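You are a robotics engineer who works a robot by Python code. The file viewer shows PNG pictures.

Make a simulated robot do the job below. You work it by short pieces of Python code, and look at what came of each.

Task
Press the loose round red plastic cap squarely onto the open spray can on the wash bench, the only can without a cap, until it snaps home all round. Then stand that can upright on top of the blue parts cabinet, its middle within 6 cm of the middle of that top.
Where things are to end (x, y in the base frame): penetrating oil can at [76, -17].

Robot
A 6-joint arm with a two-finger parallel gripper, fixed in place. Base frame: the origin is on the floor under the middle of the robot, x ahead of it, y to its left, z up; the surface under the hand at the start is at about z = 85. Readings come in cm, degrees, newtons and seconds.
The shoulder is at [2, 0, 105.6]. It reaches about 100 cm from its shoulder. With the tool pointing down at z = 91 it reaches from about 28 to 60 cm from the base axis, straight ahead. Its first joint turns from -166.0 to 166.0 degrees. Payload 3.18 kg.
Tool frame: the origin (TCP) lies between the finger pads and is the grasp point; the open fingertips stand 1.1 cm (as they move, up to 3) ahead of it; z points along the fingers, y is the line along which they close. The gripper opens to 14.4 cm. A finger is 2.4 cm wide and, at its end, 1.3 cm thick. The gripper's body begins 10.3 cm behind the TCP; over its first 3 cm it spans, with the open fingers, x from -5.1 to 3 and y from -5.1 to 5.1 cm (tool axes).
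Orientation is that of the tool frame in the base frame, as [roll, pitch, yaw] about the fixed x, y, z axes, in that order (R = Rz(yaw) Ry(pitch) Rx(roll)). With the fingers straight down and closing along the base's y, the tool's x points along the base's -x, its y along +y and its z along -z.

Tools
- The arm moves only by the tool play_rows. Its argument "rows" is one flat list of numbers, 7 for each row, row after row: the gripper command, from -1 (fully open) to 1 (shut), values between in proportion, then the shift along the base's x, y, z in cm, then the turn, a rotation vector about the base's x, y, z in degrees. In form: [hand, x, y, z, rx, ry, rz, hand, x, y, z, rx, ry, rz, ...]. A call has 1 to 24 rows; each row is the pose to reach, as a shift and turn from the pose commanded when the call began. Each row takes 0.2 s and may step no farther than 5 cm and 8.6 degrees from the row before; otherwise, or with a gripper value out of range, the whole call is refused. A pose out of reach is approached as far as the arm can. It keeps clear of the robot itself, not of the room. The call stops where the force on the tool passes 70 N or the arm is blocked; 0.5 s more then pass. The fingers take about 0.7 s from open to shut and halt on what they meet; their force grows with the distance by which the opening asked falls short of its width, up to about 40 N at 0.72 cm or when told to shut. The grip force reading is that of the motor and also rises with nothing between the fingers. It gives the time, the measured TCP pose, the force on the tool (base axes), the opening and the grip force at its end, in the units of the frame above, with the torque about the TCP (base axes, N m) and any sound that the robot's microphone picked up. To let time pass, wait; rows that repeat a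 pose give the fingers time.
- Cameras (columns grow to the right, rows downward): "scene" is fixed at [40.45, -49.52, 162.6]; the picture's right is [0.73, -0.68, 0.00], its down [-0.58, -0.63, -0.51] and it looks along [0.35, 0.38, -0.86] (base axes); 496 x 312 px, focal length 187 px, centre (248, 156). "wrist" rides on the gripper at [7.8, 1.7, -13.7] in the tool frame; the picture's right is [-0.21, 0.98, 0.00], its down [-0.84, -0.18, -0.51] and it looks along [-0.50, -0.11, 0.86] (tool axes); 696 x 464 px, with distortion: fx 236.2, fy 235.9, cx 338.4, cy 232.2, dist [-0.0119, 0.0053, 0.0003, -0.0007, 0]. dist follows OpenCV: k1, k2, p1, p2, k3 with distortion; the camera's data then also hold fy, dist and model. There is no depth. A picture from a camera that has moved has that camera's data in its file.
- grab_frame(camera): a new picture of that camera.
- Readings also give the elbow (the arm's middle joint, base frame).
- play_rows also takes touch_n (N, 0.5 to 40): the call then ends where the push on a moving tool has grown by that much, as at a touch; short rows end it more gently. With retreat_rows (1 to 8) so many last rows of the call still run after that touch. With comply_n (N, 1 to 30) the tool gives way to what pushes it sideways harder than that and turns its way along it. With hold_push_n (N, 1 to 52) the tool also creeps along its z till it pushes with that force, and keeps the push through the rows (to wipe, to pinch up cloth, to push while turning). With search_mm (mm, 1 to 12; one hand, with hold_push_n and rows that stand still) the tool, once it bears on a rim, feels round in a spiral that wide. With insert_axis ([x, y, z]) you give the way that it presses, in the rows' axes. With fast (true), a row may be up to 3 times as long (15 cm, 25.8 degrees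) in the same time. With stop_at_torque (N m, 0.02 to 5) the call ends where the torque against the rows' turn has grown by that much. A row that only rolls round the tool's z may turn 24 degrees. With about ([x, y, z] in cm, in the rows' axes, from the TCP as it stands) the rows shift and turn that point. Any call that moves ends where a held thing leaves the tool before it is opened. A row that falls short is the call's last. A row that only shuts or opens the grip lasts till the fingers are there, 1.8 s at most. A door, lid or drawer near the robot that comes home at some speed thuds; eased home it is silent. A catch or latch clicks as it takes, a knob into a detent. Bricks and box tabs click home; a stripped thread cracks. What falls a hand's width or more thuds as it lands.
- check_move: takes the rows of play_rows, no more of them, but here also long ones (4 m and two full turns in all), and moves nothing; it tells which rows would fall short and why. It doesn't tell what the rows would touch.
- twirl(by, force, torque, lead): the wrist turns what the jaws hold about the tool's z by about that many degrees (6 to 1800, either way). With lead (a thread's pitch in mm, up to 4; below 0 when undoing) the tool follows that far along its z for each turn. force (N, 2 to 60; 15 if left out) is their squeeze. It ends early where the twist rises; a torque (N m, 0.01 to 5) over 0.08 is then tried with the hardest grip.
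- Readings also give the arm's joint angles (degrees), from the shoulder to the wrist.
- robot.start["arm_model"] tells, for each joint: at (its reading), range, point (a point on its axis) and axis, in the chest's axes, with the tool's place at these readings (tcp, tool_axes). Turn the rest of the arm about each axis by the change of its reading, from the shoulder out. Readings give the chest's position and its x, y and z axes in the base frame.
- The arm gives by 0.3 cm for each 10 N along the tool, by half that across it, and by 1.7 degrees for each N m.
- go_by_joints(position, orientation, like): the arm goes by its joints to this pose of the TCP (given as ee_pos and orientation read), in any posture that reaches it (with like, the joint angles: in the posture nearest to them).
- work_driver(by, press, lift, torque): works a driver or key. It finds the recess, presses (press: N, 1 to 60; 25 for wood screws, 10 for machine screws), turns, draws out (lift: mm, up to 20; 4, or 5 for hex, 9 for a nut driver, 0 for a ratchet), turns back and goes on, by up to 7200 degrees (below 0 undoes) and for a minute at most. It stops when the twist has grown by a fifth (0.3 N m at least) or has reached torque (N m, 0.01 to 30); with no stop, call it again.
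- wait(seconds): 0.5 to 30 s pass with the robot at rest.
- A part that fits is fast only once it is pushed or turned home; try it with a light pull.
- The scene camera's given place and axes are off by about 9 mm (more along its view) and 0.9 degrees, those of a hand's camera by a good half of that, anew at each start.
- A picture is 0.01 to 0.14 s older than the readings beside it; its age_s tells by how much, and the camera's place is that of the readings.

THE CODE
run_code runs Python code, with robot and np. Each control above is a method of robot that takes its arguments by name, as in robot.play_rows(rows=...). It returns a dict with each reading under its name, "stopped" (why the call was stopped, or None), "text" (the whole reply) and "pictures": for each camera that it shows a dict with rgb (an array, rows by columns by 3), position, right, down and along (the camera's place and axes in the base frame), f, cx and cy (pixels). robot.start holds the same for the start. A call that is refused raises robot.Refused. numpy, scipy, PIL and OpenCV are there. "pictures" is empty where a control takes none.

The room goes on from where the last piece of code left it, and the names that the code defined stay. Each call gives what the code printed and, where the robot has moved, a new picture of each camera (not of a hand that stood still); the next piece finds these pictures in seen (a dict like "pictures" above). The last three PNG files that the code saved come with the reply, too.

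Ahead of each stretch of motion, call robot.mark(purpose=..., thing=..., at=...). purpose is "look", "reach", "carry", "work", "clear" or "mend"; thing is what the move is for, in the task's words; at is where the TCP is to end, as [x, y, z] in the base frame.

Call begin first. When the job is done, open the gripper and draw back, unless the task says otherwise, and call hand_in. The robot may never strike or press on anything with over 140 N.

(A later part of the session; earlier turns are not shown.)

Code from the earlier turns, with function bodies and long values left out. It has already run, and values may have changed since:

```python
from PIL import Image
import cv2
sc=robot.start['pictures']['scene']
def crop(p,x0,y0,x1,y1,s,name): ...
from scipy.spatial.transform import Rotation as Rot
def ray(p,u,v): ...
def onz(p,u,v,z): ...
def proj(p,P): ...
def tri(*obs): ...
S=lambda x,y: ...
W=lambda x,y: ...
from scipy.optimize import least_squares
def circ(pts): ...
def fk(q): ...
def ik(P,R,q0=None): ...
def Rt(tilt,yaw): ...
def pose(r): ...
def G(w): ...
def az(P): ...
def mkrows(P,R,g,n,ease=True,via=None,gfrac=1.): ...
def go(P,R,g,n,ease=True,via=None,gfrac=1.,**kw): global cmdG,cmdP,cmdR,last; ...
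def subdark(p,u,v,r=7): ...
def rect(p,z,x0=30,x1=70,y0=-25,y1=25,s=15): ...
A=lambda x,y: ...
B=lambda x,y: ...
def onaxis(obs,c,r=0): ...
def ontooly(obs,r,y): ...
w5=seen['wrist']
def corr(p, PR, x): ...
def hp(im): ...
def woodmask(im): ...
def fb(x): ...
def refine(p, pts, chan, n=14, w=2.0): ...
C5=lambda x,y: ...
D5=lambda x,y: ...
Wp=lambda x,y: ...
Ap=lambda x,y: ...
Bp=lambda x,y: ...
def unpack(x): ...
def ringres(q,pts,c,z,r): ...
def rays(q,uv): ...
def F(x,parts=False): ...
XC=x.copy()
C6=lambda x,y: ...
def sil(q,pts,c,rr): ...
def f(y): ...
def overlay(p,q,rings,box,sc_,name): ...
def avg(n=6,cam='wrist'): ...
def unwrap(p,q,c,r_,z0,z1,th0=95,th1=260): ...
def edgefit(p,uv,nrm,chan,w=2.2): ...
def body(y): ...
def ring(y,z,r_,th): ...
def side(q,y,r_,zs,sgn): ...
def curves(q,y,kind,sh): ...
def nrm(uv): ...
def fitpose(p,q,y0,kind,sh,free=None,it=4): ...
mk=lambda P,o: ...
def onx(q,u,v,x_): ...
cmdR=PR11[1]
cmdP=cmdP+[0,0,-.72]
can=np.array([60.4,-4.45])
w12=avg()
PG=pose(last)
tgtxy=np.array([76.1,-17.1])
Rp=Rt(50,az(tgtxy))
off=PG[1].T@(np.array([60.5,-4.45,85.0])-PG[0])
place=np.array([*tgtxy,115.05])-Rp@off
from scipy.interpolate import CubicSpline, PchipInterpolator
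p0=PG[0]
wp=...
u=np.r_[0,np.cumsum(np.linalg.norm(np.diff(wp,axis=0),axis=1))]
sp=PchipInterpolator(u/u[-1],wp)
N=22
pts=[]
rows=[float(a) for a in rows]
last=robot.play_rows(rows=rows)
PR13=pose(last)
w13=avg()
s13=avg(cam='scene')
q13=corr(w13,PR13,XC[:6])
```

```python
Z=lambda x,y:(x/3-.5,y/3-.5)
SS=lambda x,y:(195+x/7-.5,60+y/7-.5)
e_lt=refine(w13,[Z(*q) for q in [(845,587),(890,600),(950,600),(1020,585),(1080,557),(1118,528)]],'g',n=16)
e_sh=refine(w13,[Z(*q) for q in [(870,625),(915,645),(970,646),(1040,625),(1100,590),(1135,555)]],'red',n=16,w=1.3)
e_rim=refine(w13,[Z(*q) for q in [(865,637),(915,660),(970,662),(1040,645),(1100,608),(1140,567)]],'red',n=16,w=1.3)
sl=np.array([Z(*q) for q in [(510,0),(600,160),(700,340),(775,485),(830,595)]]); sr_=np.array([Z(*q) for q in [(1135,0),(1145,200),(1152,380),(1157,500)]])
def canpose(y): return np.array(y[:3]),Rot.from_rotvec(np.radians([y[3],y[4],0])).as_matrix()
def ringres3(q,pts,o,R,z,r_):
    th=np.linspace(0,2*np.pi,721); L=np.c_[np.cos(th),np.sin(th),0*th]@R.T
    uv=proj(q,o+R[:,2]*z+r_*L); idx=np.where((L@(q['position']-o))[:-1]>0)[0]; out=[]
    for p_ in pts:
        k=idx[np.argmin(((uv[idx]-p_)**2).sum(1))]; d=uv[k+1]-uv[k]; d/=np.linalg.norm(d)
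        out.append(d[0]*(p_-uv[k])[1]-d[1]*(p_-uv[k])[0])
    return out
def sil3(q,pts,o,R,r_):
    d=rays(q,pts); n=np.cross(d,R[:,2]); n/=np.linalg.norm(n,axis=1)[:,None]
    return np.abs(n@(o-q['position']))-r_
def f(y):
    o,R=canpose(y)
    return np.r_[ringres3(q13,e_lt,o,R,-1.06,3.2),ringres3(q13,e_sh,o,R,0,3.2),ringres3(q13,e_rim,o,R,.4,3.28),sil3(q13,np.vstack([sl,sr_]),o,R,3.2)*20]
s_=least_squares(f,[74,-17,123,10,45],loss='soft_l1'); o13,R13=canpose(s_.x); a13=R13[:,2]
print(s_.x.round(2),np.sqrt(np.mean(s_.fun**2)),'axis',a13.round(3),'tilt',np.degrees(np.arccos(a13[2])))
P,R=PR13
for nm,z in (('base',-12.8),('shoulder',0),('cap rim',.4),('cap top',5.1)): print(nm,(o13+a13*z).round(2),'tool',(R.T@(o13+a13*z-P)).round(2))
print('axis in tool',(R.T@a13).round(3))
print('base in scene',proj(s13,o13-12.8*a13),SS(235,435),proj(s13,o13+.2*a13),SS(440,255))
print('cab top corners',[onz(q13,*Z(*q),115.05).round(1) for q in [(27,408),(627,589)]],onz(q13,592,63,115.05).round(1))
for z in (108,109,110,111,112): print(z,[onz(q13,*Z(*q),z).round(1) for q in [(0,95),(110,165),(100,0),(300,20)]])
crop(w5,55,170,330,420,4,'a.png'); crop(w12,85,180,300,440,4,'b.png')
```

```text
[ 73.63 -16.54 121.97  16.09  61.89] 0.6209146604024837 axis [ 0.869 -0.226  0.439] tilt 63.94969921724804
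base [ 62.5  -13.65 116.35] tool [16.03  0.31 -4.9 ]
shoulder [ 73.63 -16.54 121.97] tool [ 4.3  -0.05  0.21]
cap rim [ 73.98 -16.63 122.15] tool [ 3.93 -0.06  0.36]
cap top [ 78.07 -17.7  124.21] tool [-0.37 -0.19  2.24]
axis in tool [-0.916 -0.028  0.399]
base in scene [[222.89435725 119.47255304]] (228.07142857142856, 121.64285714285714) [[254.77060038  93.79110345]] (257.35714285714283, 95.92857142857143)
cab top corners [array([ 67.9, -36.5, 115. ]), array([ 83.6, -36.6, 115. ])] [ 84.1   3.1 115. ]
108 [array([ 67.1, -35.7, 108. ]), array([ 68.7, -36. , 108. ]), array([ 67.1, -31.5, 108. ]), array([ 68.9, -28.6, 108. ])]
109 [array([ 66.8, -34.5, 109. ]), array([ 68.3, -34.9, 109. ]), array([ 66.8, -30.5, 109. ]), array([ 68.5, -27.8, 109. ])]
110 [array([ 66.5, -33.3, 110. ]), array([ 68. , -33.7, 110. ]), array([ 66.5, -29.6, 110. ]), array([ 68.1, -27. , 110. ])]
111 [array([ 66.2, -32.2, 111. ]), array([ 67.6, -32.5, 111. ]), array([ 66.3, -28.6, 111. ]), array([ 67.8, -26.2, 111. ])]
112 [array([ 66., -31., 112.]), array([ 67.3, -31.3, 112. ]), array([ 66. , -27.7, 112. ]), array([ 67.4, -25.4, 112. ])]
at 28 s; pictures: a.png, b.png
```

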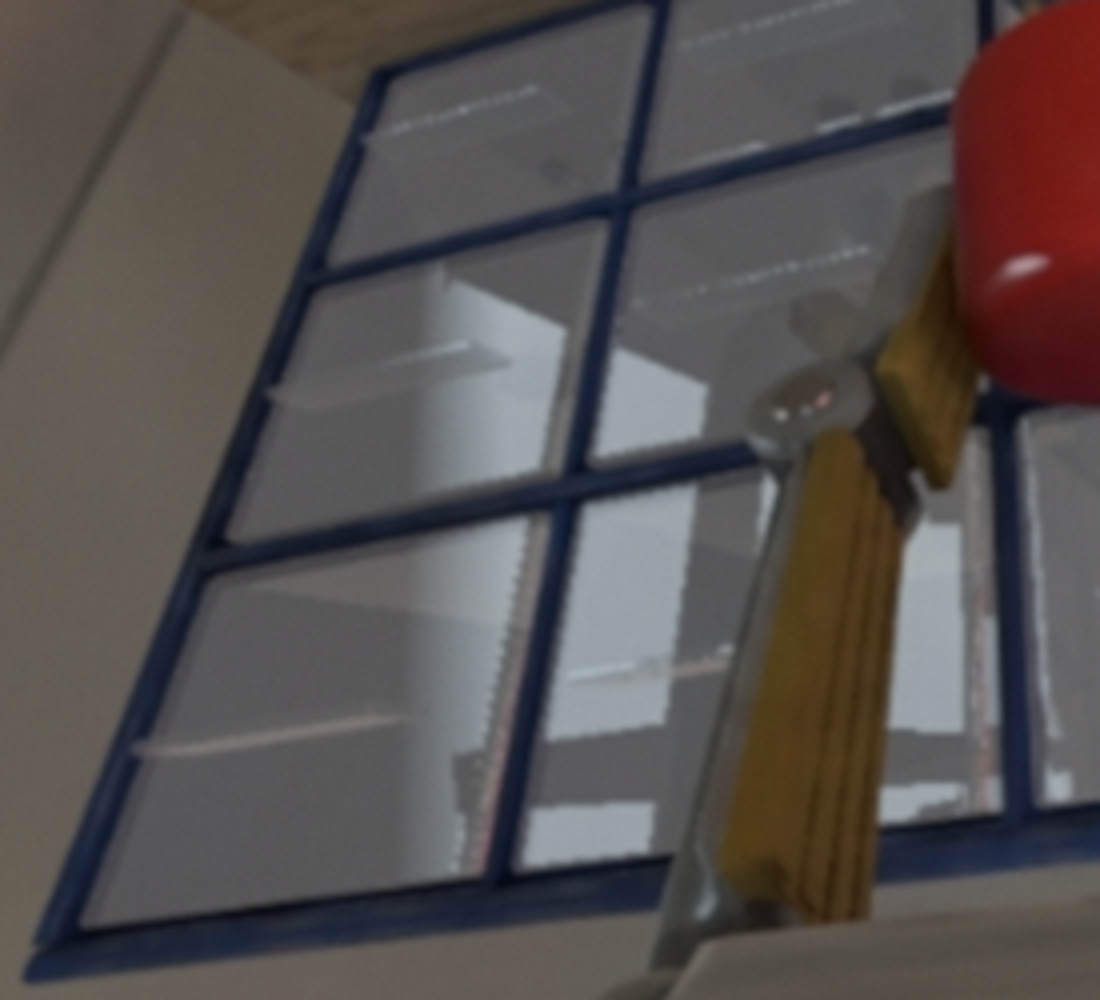

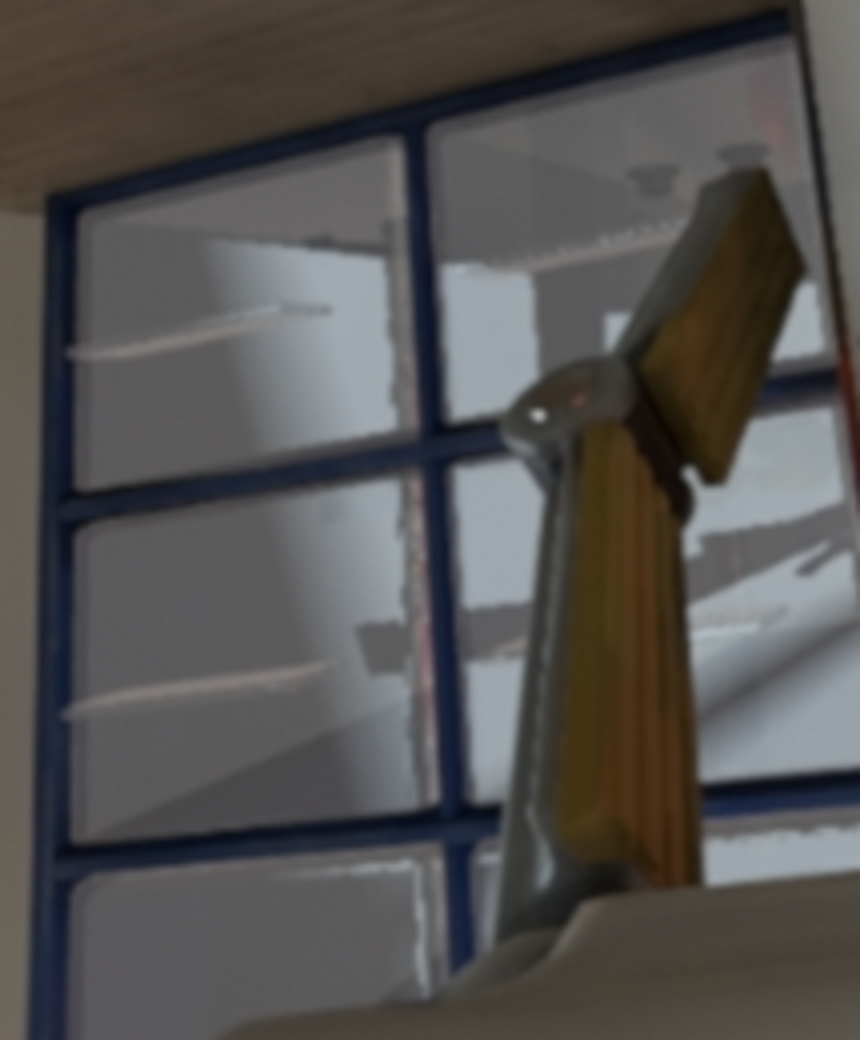

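```python
# scene camera correction from known points
known=[([68.1,-37.0,115.05],S(799,497)),([83.9,-36.9,115.05],S(962,352)),([84.0,3.0,115.05],S(553,75)),([68.1,2.95,115.05],S(401,168)),([68.2,-37.1,85],S(743,667)),([68.15,2.9,85],S(455,400)),([51.38,6.08,89.7],S(290,456))]
for a,b in [((412,350),(568,541)),((595,317),(522,475)),((1315,268),(408,232))]:
    known.append((onz(q13,*Z(*a),115.05),(sc,*SS(*b))))
def scq(y):
    q=dict(sc); dR=Rot.from_rotvec(np.radians(y[3:])).as_matrix(); q['position']=sc['position']+y[:3]
    for k in ('right','down','along'): q[k]=dR@sc[k]
    return q
ss=least_squares(lambda y:np.r_[np.concatenate([(proj(scq(y),P_)[0]-np.array(o[1:]))/.5 for P_,o in known]),y[:3]/.6,y[3:]/.6],np.zeros(6),loss='soft_l1')
SQ=scq(ss.x); print(ss.x.round(2),ss.fun.round(1))
def draw(p,q,o,R,box,k,name,gain=1.4,extra=[]):
    im=np.array(Image.fromarray(np.clip(p['rgb']*gain,0,255).astype(np.uint8)).crop(box).resize(((box[2]-box[0])*k,(box[3]-box[1])*k),Image.BICUBIC))
    th=np.linspace(0,2*np.pi,90); L=np.c_[np.cos(th),np.sin(th),0*th]@R.T
    for z,r_,col in [(-12.8,3.2,(0,255,0)),(0,3.2,(0,255,0)),(4.9,3.0,(0,255,255))]:
        for u in (proj(q,o+R[:,2]*z+r_*L)+.5-box[:2])*k:
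            if np.abs(u).max()<5000: cv2.circle(im,(int(u[0]),int(u[1])),1,col,-1)
    for P_ in extra:
        u=(proj(q,P_)[0]+.5-box[:2])*k; cv2.circle(im,(int(u[0]),int(u[1])),3,(255,255,0),-1)
    Image.fromarray(im).save(name)
padc=[P+R@np.array([x_,y_,z_]) for x_ in (-1.2,1.2) for y_ in (-3.25,3.25) for z_ in (2.2,-3.8)]
draw(s13,SQ,o13,R13,(210,65,295,140),12,'a.png',extra=padc)
draw(w13,q13,o13,R13,(240,150,450,310),6,'b.png',extra=padc)
print(robot.wait.__doc__ if hasattr(robot.wait,'__doc__') else '')
```

```text
[-0.16  0.09  0.79  0.85  0.41 -0.3 ] [ 1.8 -0.4 -0.7 -0.4  0.5 -0.2 -0.7 -0.3  0.3  1.1  0.3  0.3 -0.4 -2.
 -0.8  0.3 -0.2  0.4  0.5  0.3 -0.3  0.2  1.3  1.4  0.7 -0.5]
None
at 28 s; pictures: a.png, b.png
```

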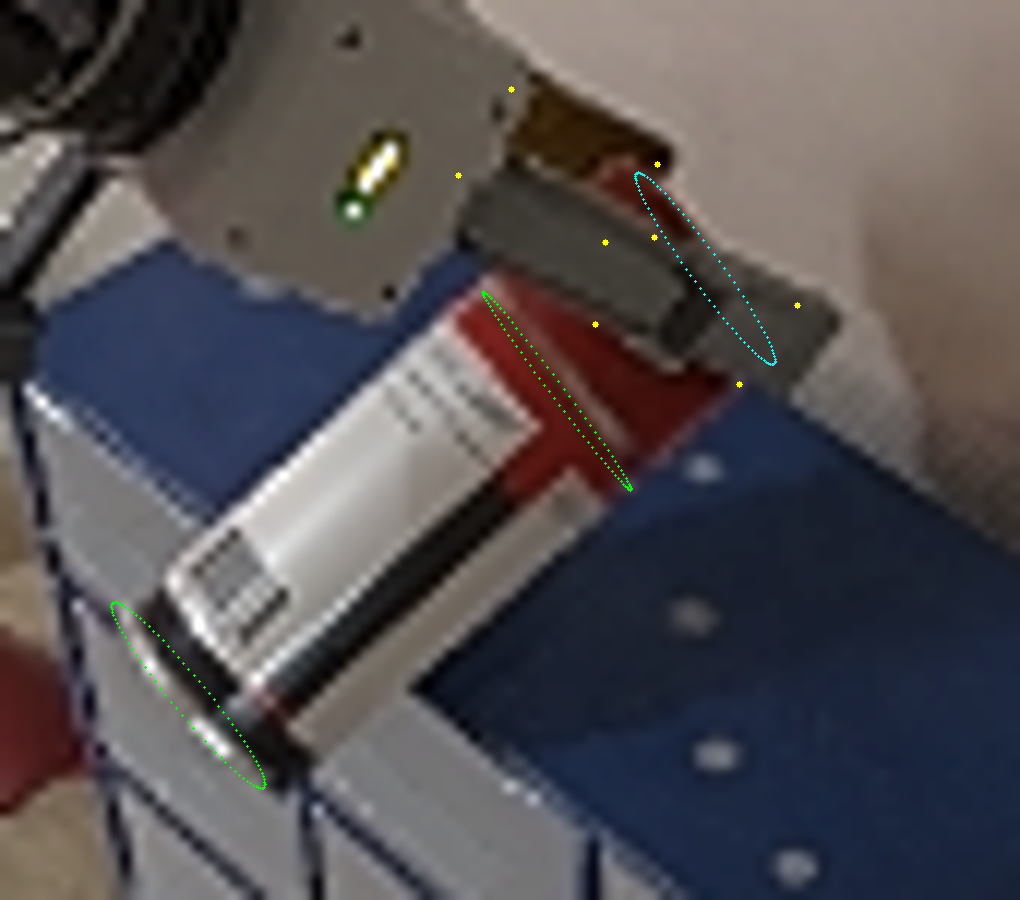

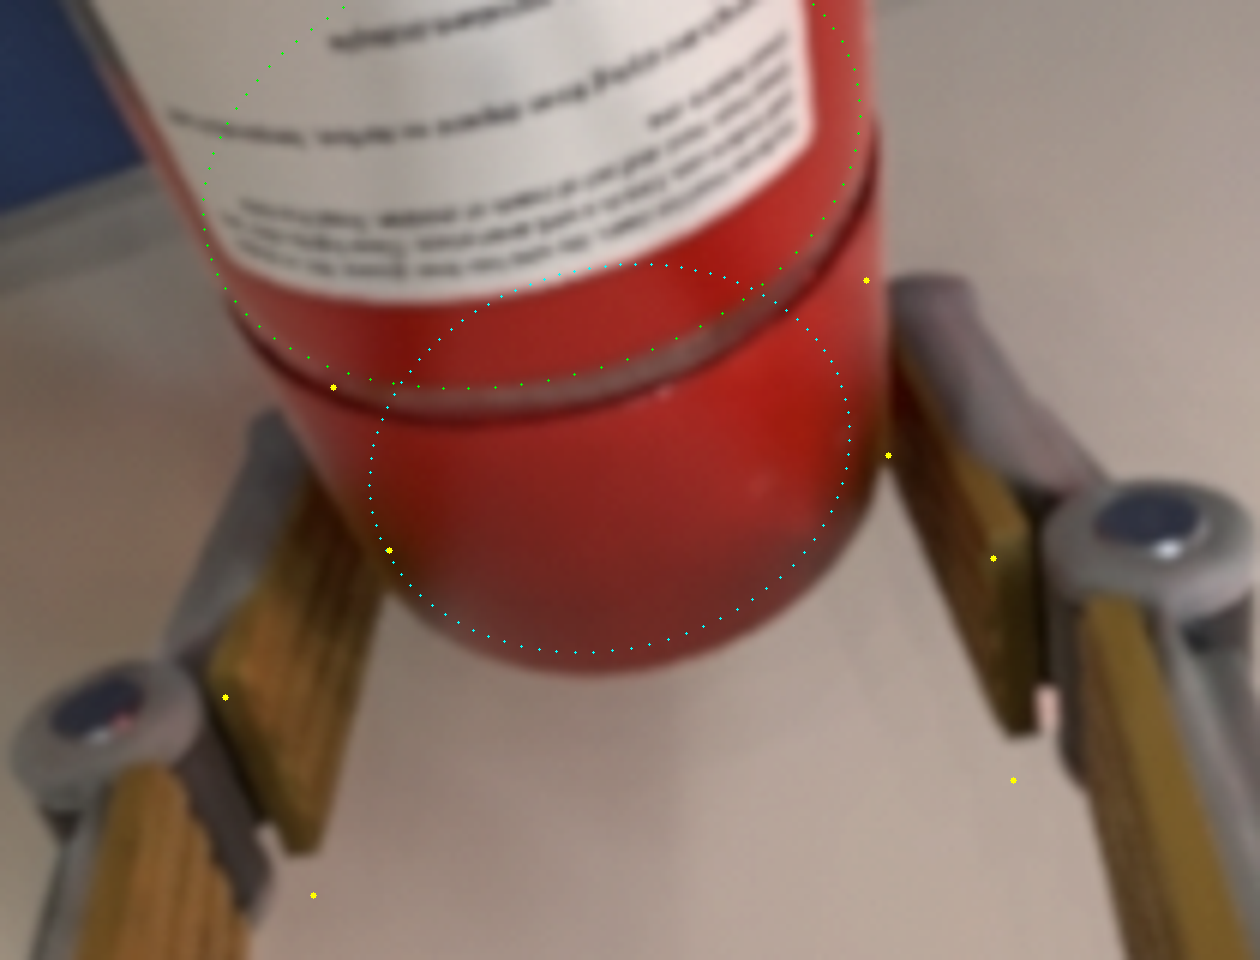

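```python
T=lambda x,y:(210+x/12-.5,65+y/12-.5)
U=lambda x,y:(240+x/6-.5,150+y/6-.5)
sc_sil=np.array([T(*q) for q in [(168,572),(300,452),(450,318),(315,760),(450,640),(605,508),(725,398)]])
e_top=refine(w13,[U(*q) for q in [(420,618),(500,662),(600,677),(700,660),(790,608),(850,535)]],'red',n=14)
sl=refine(w13,[U(*q) for q in [(130,140),(170,210),(215,285)]],'red',n=5); 
sl2=np.array([Z(*q) for q in [(508,0),(600,170),(700,350)]])
sr_=refine(w13,[U(*q) for q in [(872,10),(876,60),(879,110)]],'red',n=5); sr2=np.array([Z(*q) for q in [(1133,0),(1143,200)]])
def rays_s(q,uv):
    uv=np.array(uv); return ((uv[:,:1]-q['cx'])/q['f'])*q['right']+((uv[:,1:]-q['cy'])/q['f'])*q['down']+q['along']
def f(y,parts=False):
    o,R_=canpose(y); a=R_[:,2]
    d=rays_s(SQ,sc_sil); n=np.cross(d,a); n/=np.linalg.norm(n,axis=1)[:,None]
    n2=np.cross(a,[0,1,0]); n2/=np.linalg.norm(n2)
    out=dict(lt=ringres3(q13,e_lt,o,R_,-1.06,3.2),sh=ringres3(q13,e_sh,o,R_,0,3.2),rim=ringres3(q13,e_rim,o,R_,.42,3.27),
      top=ringres3(q13,e_top,o,R_,4.75,3.12),sil=sil3(q13,np.vstack([sl,sr_,sl2,sr2]),o,R_,3.2)*20,
      scene=(np.abs(n@(o-SQ['position']))-3.2)*6, band=ringres3(SQ,np.array([T(560,360),T(620,438)]),o,R_,.2,3.2),
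      base=ringres3(SQ,np.array([T(150,660),T(210,738)]),o,R_,-12.65,3.2),
      edge=[(abs(n2@(o-np.array([68.15,-15,115.05])))-3.2)*4],mid=[(R.T@(o+4*a-P))[1]*10])
    return out if parts else np.concatenate(list(out.values()))
s_=least_squares(f,s_.x,loss='soft_l1'); o13,R13=canpose(s_.x); a13=R13[:,2]
print(s_.x.round(2),{k:np.round(np.mean(v),2) for k,v in f(s_.x,True).items()},'tilt',np.degrees(np.arccos(a13[2])))
for nm,z in (('base',-12.8),('shoulder',0),('cap rim',.4),('cap top',5.1)): print(nm,(o13+a13*z).round(2),'tool',(R.T@(o13+a13*z-P)).round(2))
print('axis in tool',(R.T@a13).round(3))
def ontool_y(q,uv,y_):
    o,d=ray(q,*uv);o=R.T@(o-P);d=R.T@d; return (o+d*(y_-o[1])/d[1]).round(2)
print('pad R',[ontool_y(q13,U(*q),3.25) for q in [(893,340),(893,470),(1008,735),(1015,535)]])
print('pad L',[ontool_y(q13,U(*q),-3.25) for q in [(220,670),(318,850)]])
draw(s13,SQ,o13,R13,(210,65,295,140),12,'a.png')
draw(w13,q13,o13,R13,(240,150,450,310),6,'b.png')
```

```text
[ 73.54 -16.47 122.09  14.37  60.18] {'lt': np.float64(-0.69), 'sh': np.float64(0.28), 'rim': np.float64(1.12), 'top': np.float64(-0.22), 'sil': np.float64(0.49), 'scene': np.float64(-0.14), 'band': np.float64(-0.84), 'base': np.float64(-0.36), 'edge': np.float64(1.5), 'mid': np.float64(-0.32)} tilt 61.871607546780055
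base [ 62.56 -13.84 116.06] tool [16.19  0.13 -4.64]
shoulder [ 73.54 -16.47 122.09] tool [4.28 0.01 0.04]
cap rim [ 73.88 -16.55 122.28] tool [3.91 0.   0.19]
cap top [ 77.91 -17.51 124.5 ] tool [-0.46 -0.04  1.91]
axis in tool [-0.931 -0.01   0.366]
pad R [array([1.17, 3.25, 0.55]), array([-1.28,  3.25,  1.98]), array([-0.72,  3.25, -3.74]), array([ 1.97,  3.25, -4.65])]
pad L [array([ 1.41, -3.25, -3.69]), array([-1.09, -3.25, -3.32])]
at 28 s; pictures: a.png, b.png
```

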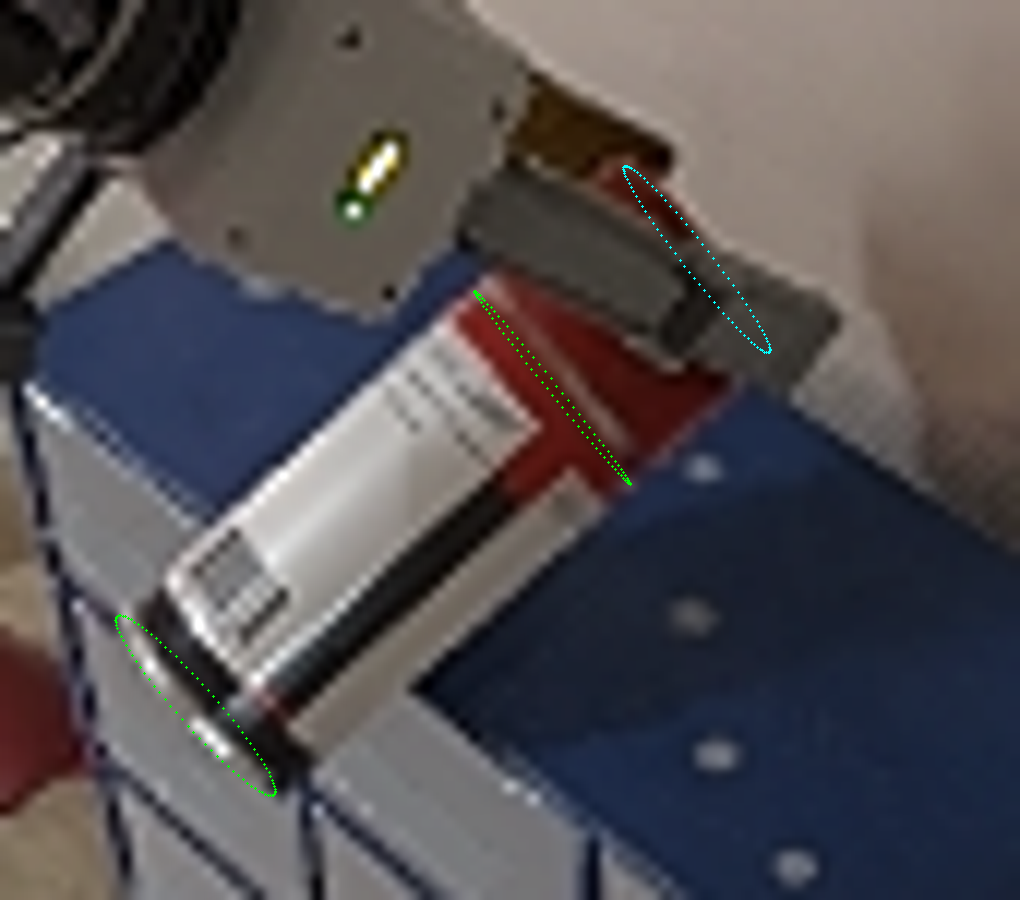

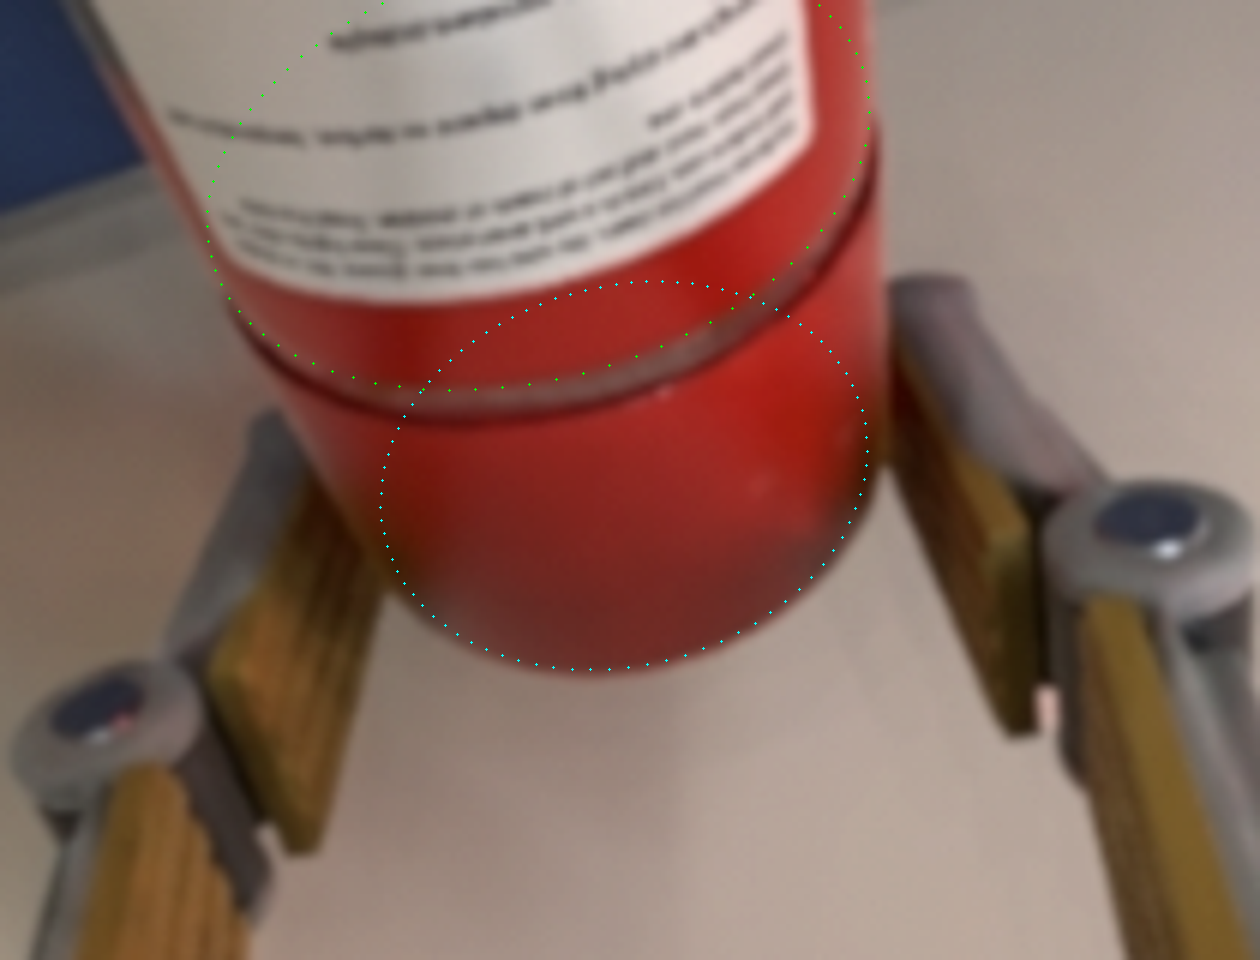

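```python
P13,Rr13=PR13
oT=Rr13.T@(o13-P13); aT=Rr13.T@a13
def cabdist(X):
    lo=np.array([68.1,-37.1,85]);hi=np.array([84,3,115.05])
    d=np.maximum(np.maximum(lo-X,X-hi),0); return np.linalg.norm(d,axis=-1)
def cloud(P_,R_,oT=oT,aT=aT):
    e1=np.cross(aT,[0,1,0]);e1/=np.linalg.norm(e1);e2=np.cross(aT,e1)
    th=np.linspace(0,2*np.pi,48); C=np.array([oT+aT*z+3.2*(np.cos(t)*e1+np.sin(t)*e2) for z in np.linspace(-12.8,5,50) for t in th])
    return P_+C@R_.T
yw=az(P13); print('azimuth',yw,'yaw',Rot.from_matrix(Rr13).as_euler('xyz',degrees=True)[2]-180)
q=np.array(last['joint angles'])
path=[]
for s_ in np.linspace(0,1,21):
    t=49.6+s_*61.5
    z=125.38+9.2*(1-(1-min(1,s_/.6))**2)
    rr=np.hypot(P13[0]-2,P13[1])-1.7*min(1,s_/.5)
    P_=np.array([2+rr*np.cos(np.radians(yw)),rr*np.sin(np.radians(yw)),z]); R_=Rt(t,yw)
    q,e=ik(P_,R_,q); path.append((P_,t))
    C=cloud(P_,R_)
    print(round(t,1),P_.round(1),'can clr',cabdist(C).min().round(1),'cam clr',cabdist(P_+R_@np.array([7.8,1.7,-13.7])).round(1),q,e)
print('base',(P_+R_@(oT-12.8*aT)).round(2),(R_@aT).round(3))
```

```text
azimuth -12.961343657756428 yaw -12.800000000000011
49.6 [ 76.2 -17.1 125.4] can clr 0.4 cam clr 14.8 [13.  28.9 -0.  60.2  0.1 41.3 -0.1] 0.0
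52.7 [ 76.  -17.  126.8] can clr 1.0 cam clr 15.5 [13.  26.9 -0.  62.8  0.1 37.6 -0.1] 0.0
55.8 [ 75.9 -17.  128.2] can clr 1.5 cam clr 16.1 [13.  25.1  0.  65.4  0.1 33.7 -0.1] 0.0
58.8 [ 75.7 -17.  129.4] can clr 1.8 cam clr 16.5 [13.  23.5 -0.  68.   0.1 29.7 -0.1] 0.0
61.9 [ 75.5 -16.9 130.5] can clr 1.9 cam clr 16.8 [13.  21.9  0.  70.6  0.1 25.5 -0.2] 0.0
65.0 [ 75.4 -16.9 131.4] can clr 1.9 cam clr 17.0 [13.  20.6 -0.  73.3  0.2 21.2 -0.2] 0.0
68.1 [ 75.2 -16.9 132.3] can clr 1.9 cam clr 17.0 [13.  19.3  0.  75.9  0.2 16.7 -0.2] 0.0
71.1 [ 75.1 -16.8 133. ] can clr 2.0 cam clr 16.9 [13.  18.2  0.  78.6  0.3 12.  -0.3] 0.0
74.2 [ 74.9 -16.8 133.6] can clr 2.3 cam clr 16.6 [13.  17.3 -0.  81.3  0.5  7.2 -0.6] 0.0
77.3 [ 74.7 -16.7 134. ] can clr 2.4 cam clr 16.3 [13.  16.6  0.  83.9  1.8  2.2 -1.8] 0.0
80.4 [ 74.6 -16.7 134.3] can clr 2.4 cam clr 15.8 [13.  16.1  0.  86.5 -1.4 -2.9  1.3] 0.0
83.4 [ 74.6 -16.7 134.5] can clr 2.4 cam clr 15.2 [13.  16.  -0.  88.7 -0.5 -8.1  0.5] 0.0
86.5 [ 74.6 -16.7 134.6] can clr 2.3 cam clr 14.4 [ 13.   16.2   0.   90.8  -0.3 -13.5   0.3] 0.0
89.6 [ 74.6 -16.7 134.6] can clr 2.2 cam clr 13.5 [ 13.   16.5   0.   92.8  -0.2 -18.9   0.2] 0.0
92.6 [ 74.6 -16.7 134.6] can clr 2.1 cam clr 12.7 [ 13.   17.1  -0.   94.4  -0.2 -24.2   0.2] 0.0
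95.7 [ 74.6 -16.7 134.6] can clr 2.1 cam clr 11.9 [ 13.   17.8   0.   95.9  -0.1 -29.4   0.1] 0.0
98.8 [ 74.6 -16.7 134.6] can clr 2.1 cam clr 11.0 [ 13.   18.7   0.   97.1  -0.1 -34.6   0.1] 0.0
101.9 [ 74.6 -16.7 134.6] can clr 2.2 cam clr 10.2 [ 13.   19.7   0.   98.   -0.1 -39.6   0.1] 0.0
105.0 [ 74.6 -16.7 134.6] can clr 2.3 cam clr 9.4 [ 13.   20.9   0.   98.7  -0.1 -44.6   0.1] 0.0
108.0 [ 74.6 -16.7 134.6] can clr 2.5 cam clr 8.6 [ 13.   22.3   0.   99.1  -0.1 -49.4   0.1] 0.0
111.1 [ 74.6 -16.7 134.6] can clr 2.7 cam clr 7.9 [ 13.   23.8  -0.   99.2  -0.1 -54.1   0.1] 0.0
base [ 76.04 -16.91 117.8 ] [ 0.004 -0.011  1.   ]
at 28 s; pictures: none, as the robot has not moved
```

```python
robot.mark(purpose='mend',thing='spray can',at=[74.6,-16.7,134.6])
def mendpose(s_):
    t=49.6+s_*61.5
    z=125.38+9.2*(1-(1-min(1,s_/.6))**2)
    rr=np.hypot(P13[0]-2,P13[1])-1.7*min(1,s_/.5)
    return np.array([2+rr*np.cos(np.radians(yw)),rr*np.sin(np.radians(yw)),z]),t
axy=Rot.from_euler('z',yw,degrees=True).apply([0,-1,0])
def mendrows(s0,s1,n):
    Pa,ta=mendpose(s0); rows=[]
    for i in range(1,n+1):
        u=i/n; u=.4*u+.6*(3*u*u-2*u**3); Pb,tb=mendpose(s0+(s1-s0)*u)
        rows+=[1.0,*(Pb-Pa),*(axy*(tb-ta))]
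    return [float(a) for a in rows]
rows=mendrows(0,.3,11); print(robot.check_move(rows=rows)['text'])
last=robot.play_rows(rows=rows); print(last['text'])
PR14=pose(last); w14=avg(3); s14=avg(3,'scene'); q14=corr(w14,PR14,XC[:6])
o_=PR14[0]+PR14[1]@oT; R_=PR14[1]@Rr13.T@R13
draw(s14,SQ,o_,R_,(205,45,305,140),10,'a.png'); draw(w14,q14,o_,R_,(240,150,450,310),6,'b.png')
```

```text
every row is in reach
t: 30.9
ee_pos: [75.13, -16.88, 132.34]
orientation: [179.6, 68.5, 166.7]
ft_force: [0.6, -0.7, -3.2]
ft_torque: [-0.06, -0.19, 0.02]
grip_width: 6.44
grasp_force: 39.1
joint angles: [13.1, 19.2, 0.0, 76.5, 1.1, 16.0, -1.0]
elbow: [17.81, -3.78, 141.65]
joints allow a turn about the tool's z of: [170.0, -170.0]
chest position: [-0.03, 0.01, 105.66]
chest axes: [[1.0, 0.0, -0.0001], [0.0, 1.0, 0.0], [0.0001, 0.0, 1.0]]
at 31 s; pictures: scene, wrist, a.png, b.png
```

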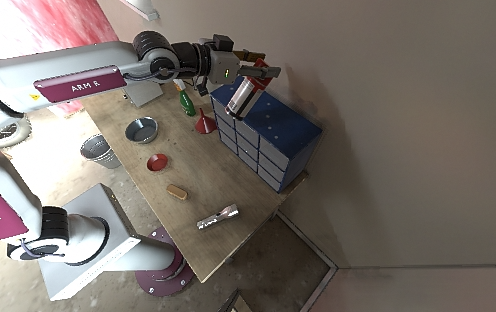

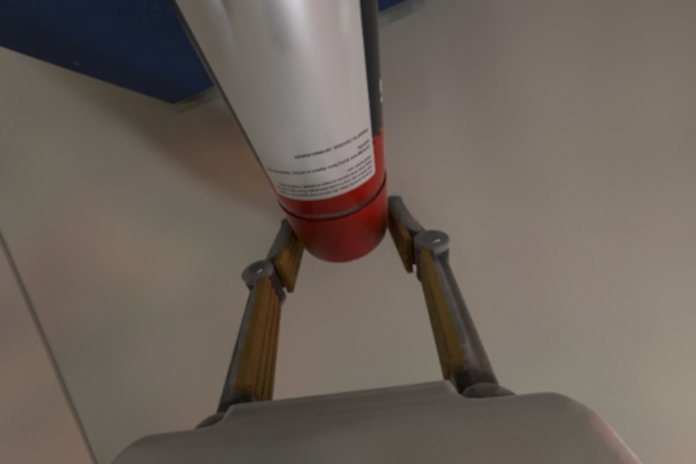

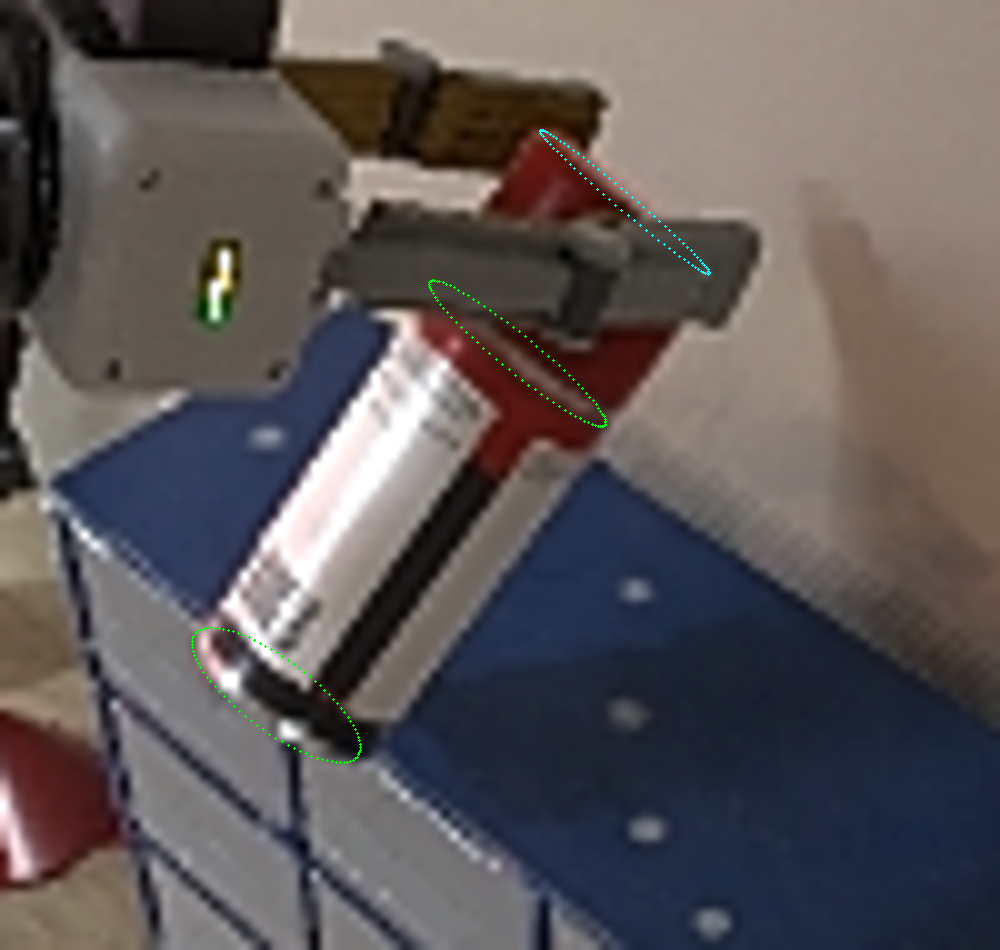

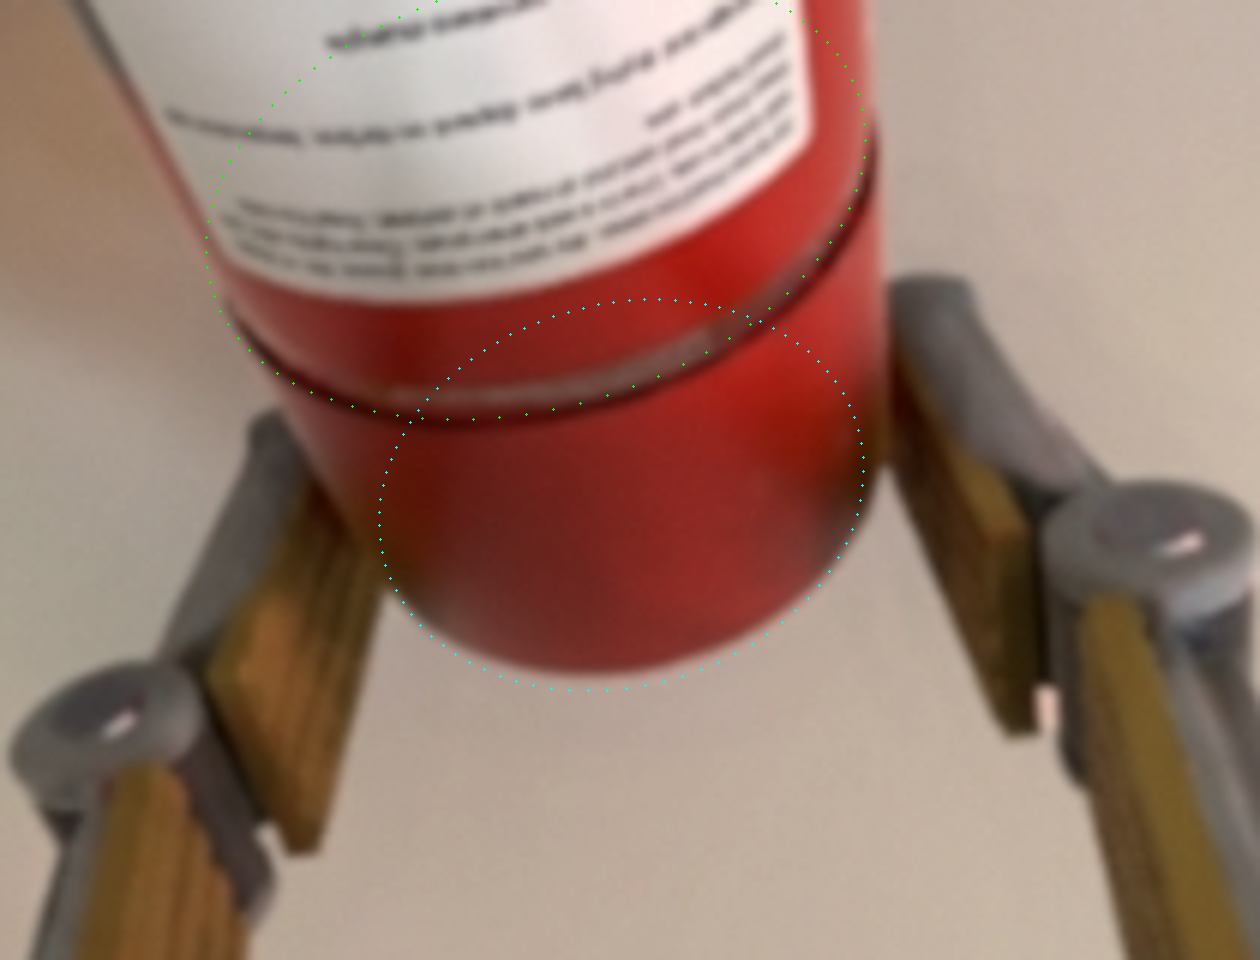

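```python
rows=mendrows(.3,.95,22); print(robot.check_move(rows=rows)['text'])
last=robot.play_rows(rows=rows); print(last['text'])
w15=avg(4); s15=avg(4,'scene'); g15=robot.grab_frame(camera='wrist'); print(g15['text'])
PR15=pose(last); q15=corr(w15,PR15,XC[:6])
o_=PR15[0]+PR15[1]@oT; R_=PR15[1]@Rr13.T@R13
draw(s15,SQ,o_,R_,(205,45,305,140),10,'a.png'); draw(w15,q15,o_,R_,(240,150,450,310),6,'b.png')
```

```text
every row is in reach
t: 35.6
ee_pos: [74.58, -16.71, 134.51]
orientation: [0.2, 71.5, -13.0]
ft_force: [0.7, -0.4, -2.3]
ft_torque: [0.01, 0.04, 0.01]
grip_width: 6.44
grasp_force: 38.7
joint angles: [12.9, 22.5, 0.0, 99.2, 0.1, -50.4, -0.1]
elbow: [19.96, -4.11, 140.41]
joints allow a turn about the tool's z of: [170.0, -170.0]
chest position: [-0.04, 0.01, 105.66]
chest axes: [[1.0, 0.0, -0.0001], [0.0, 1.0, 0.0], [0.0001, 0.0, 1.0]]
taken
at 36 s; pictures: scene, wrist, a.png, b.png
```

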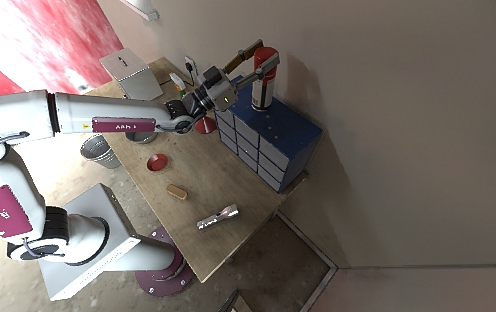

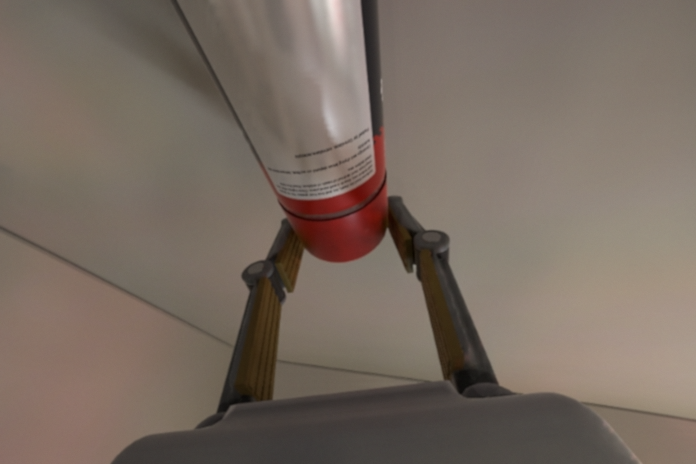

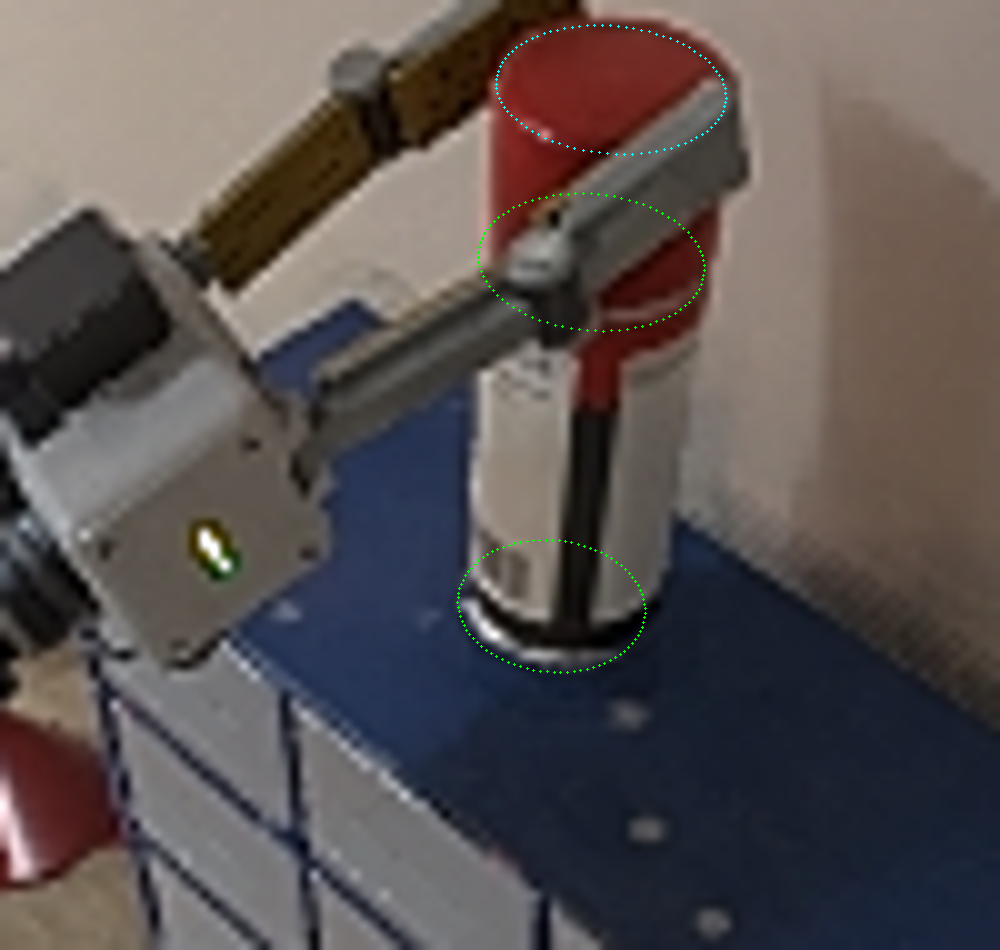

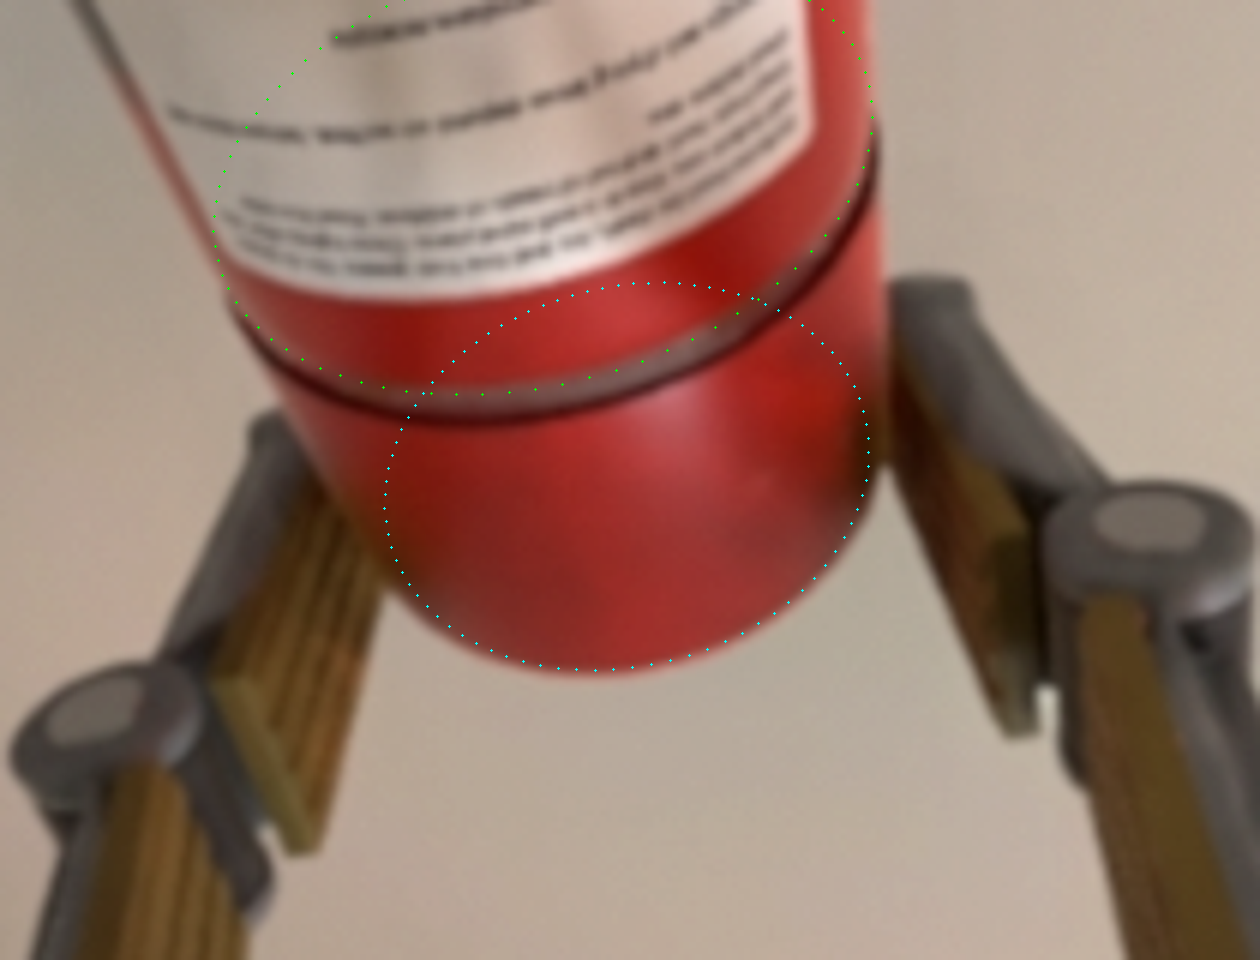

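```python
robot.mark(purpose='carry',thing='spray can',at=[74.6,-16.8,131.8])
rows=[]
for k,dz in enumerate([-.4,-.9,-1.4,-1.8,-2.1,-2.35,-2.6,-2.8,-3.0,-3.2,-3.4,-3.6,-3.8]):
    a_=min(1,(k+1)/3)
    rows+=[1.0,0,-.1*a_,dz,*(axy*2.1*a_)]
rows=[float(a) for a in rows]; print(robot.check_move(rows=rows)['text'])
last=robot.play_rows(rows=rows,touch_n=4); print(last['text'])
PR16=pose(last); s16=avg(4,'scene'); w16=avg(3)
o_=PR16[0]+PR16[1]@oT; R_=PR16[1]@Rr13.T@R13; print('base',(o_-12.8*R_[:,2]).round(2),R_[:,2].round(3))
draw(s16,SQ,o_,R_,(205,45,305,140),10,'a.png')
```

```text
every row is in reach
t: 38.3
ee_pos: [74.65, -16.84, 131.91]
orientation: [-0.5, 69.4, -13.5]
ft_force: [-1.0, 0.6, -1.3]
ft_torque: [-0.02, 0.07, 0.0]
grip_width: 6.44
grasp_force: 38.4
joint angles: [13.2, 25.3, 0.0, 101.2, -0.3, -57.0, 0.0]
elbow: [21.75, -4.79, 139.93]
joints allow a turn about the tool's z of: [170.0, -170.0]
chest position: [-0.04, 0.01, 105.66]
chest axes: [[1.0, 0.0, 0.0], [0.0, 1.0, 0.0], [0.0, 0.0, 1.0]]
stopped in row 11: the force on the tool changed by as much as was asked; the commanded pose now lies on the row's line, as far along as the tool got
base [ 75.99 -17.07 115.12] [ 0.013 -0.01   1.   ]
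at 38 s; pictures: scene, wrist, a.png
```

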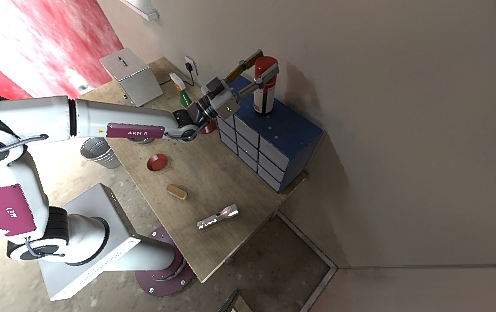

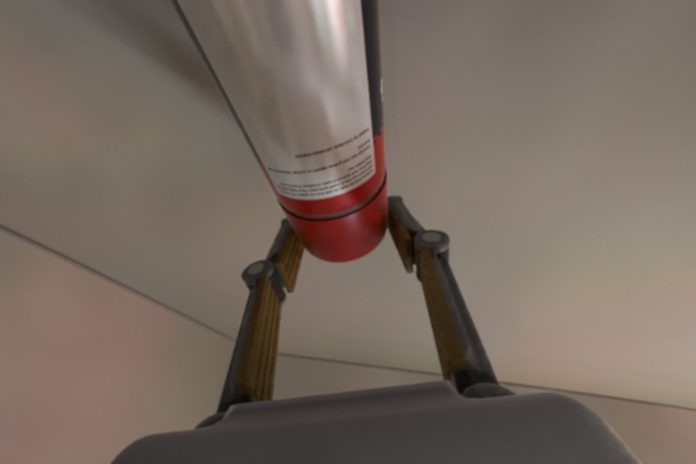

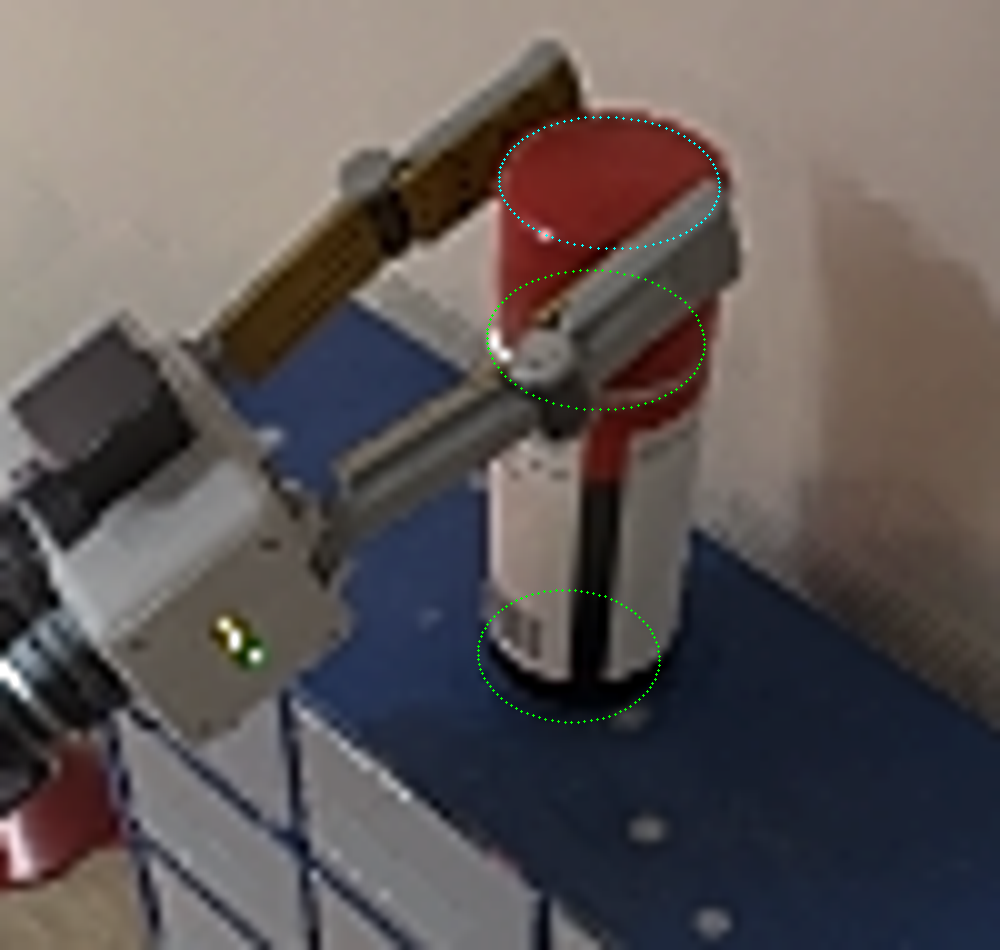

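```python
rv=np.array([np.cos(np.radians(yw)),np.sin(np.radians(yw)),0])
end=PR16[0]-rv*13+[0,0,3]
robot.mark(purpose='clear',thing='spray can',at=[float(a) for a in end])
rows=[1.0,0,0,-.12,0,0,0, G(10),0,0,-.12,0,0,0]
n=8
for i in range(1,n+1):
    u=i/n; u=.4*u+.6*(3*u*u-2*u**3)
    rows+=[G(10)+(-1-G(10))*u,*(-rv*13*u+np.array([0,0,3*u-.12*(1-u)])),*(axy*-12*u)]
rows=[float(a) for a in rows]; print(robot.check_move(rows=rows)['text'])
last=robot.play_rows(rows=rows); print(last['text'])
PR17=pose(last); s17=avg(5,'scene'); w17=avg(5); q17=corr(w17,PR17,XC[:6])
crop(s17,100,30,340,240,4,'a.png'); crop(w17,260,0,420,180,6,'b.png')
```

```text
every row is in reach
t: 41.1
ee_pos: [61.79, -13.89, 134.92]
orientation: [-0.4, 81.4, -13.3]
ft_force: [0.4, 0.0, -0.5]
ft_torque: [-0.01, -0.03, -0.01]
grip_width: 14.37
grasp_force: 0.1
joint angles: [13.2, 0.8, 0.0, 120.3, -0.3, -39.7, 0.2]
elbow: [6.01, -0.85, 145.06]
joints allow a turn about the tool's z of: [170.0, -170.0]
chest position: [-0.04, 0.01, 105.66]
chest axes: [[1.0, 0.0, 0.0], [0.0, 1.0, 0.0], [0.0, 0.0, 1.0]]
at 41 s; pictures: scene, wrist, a.png, b.png
```

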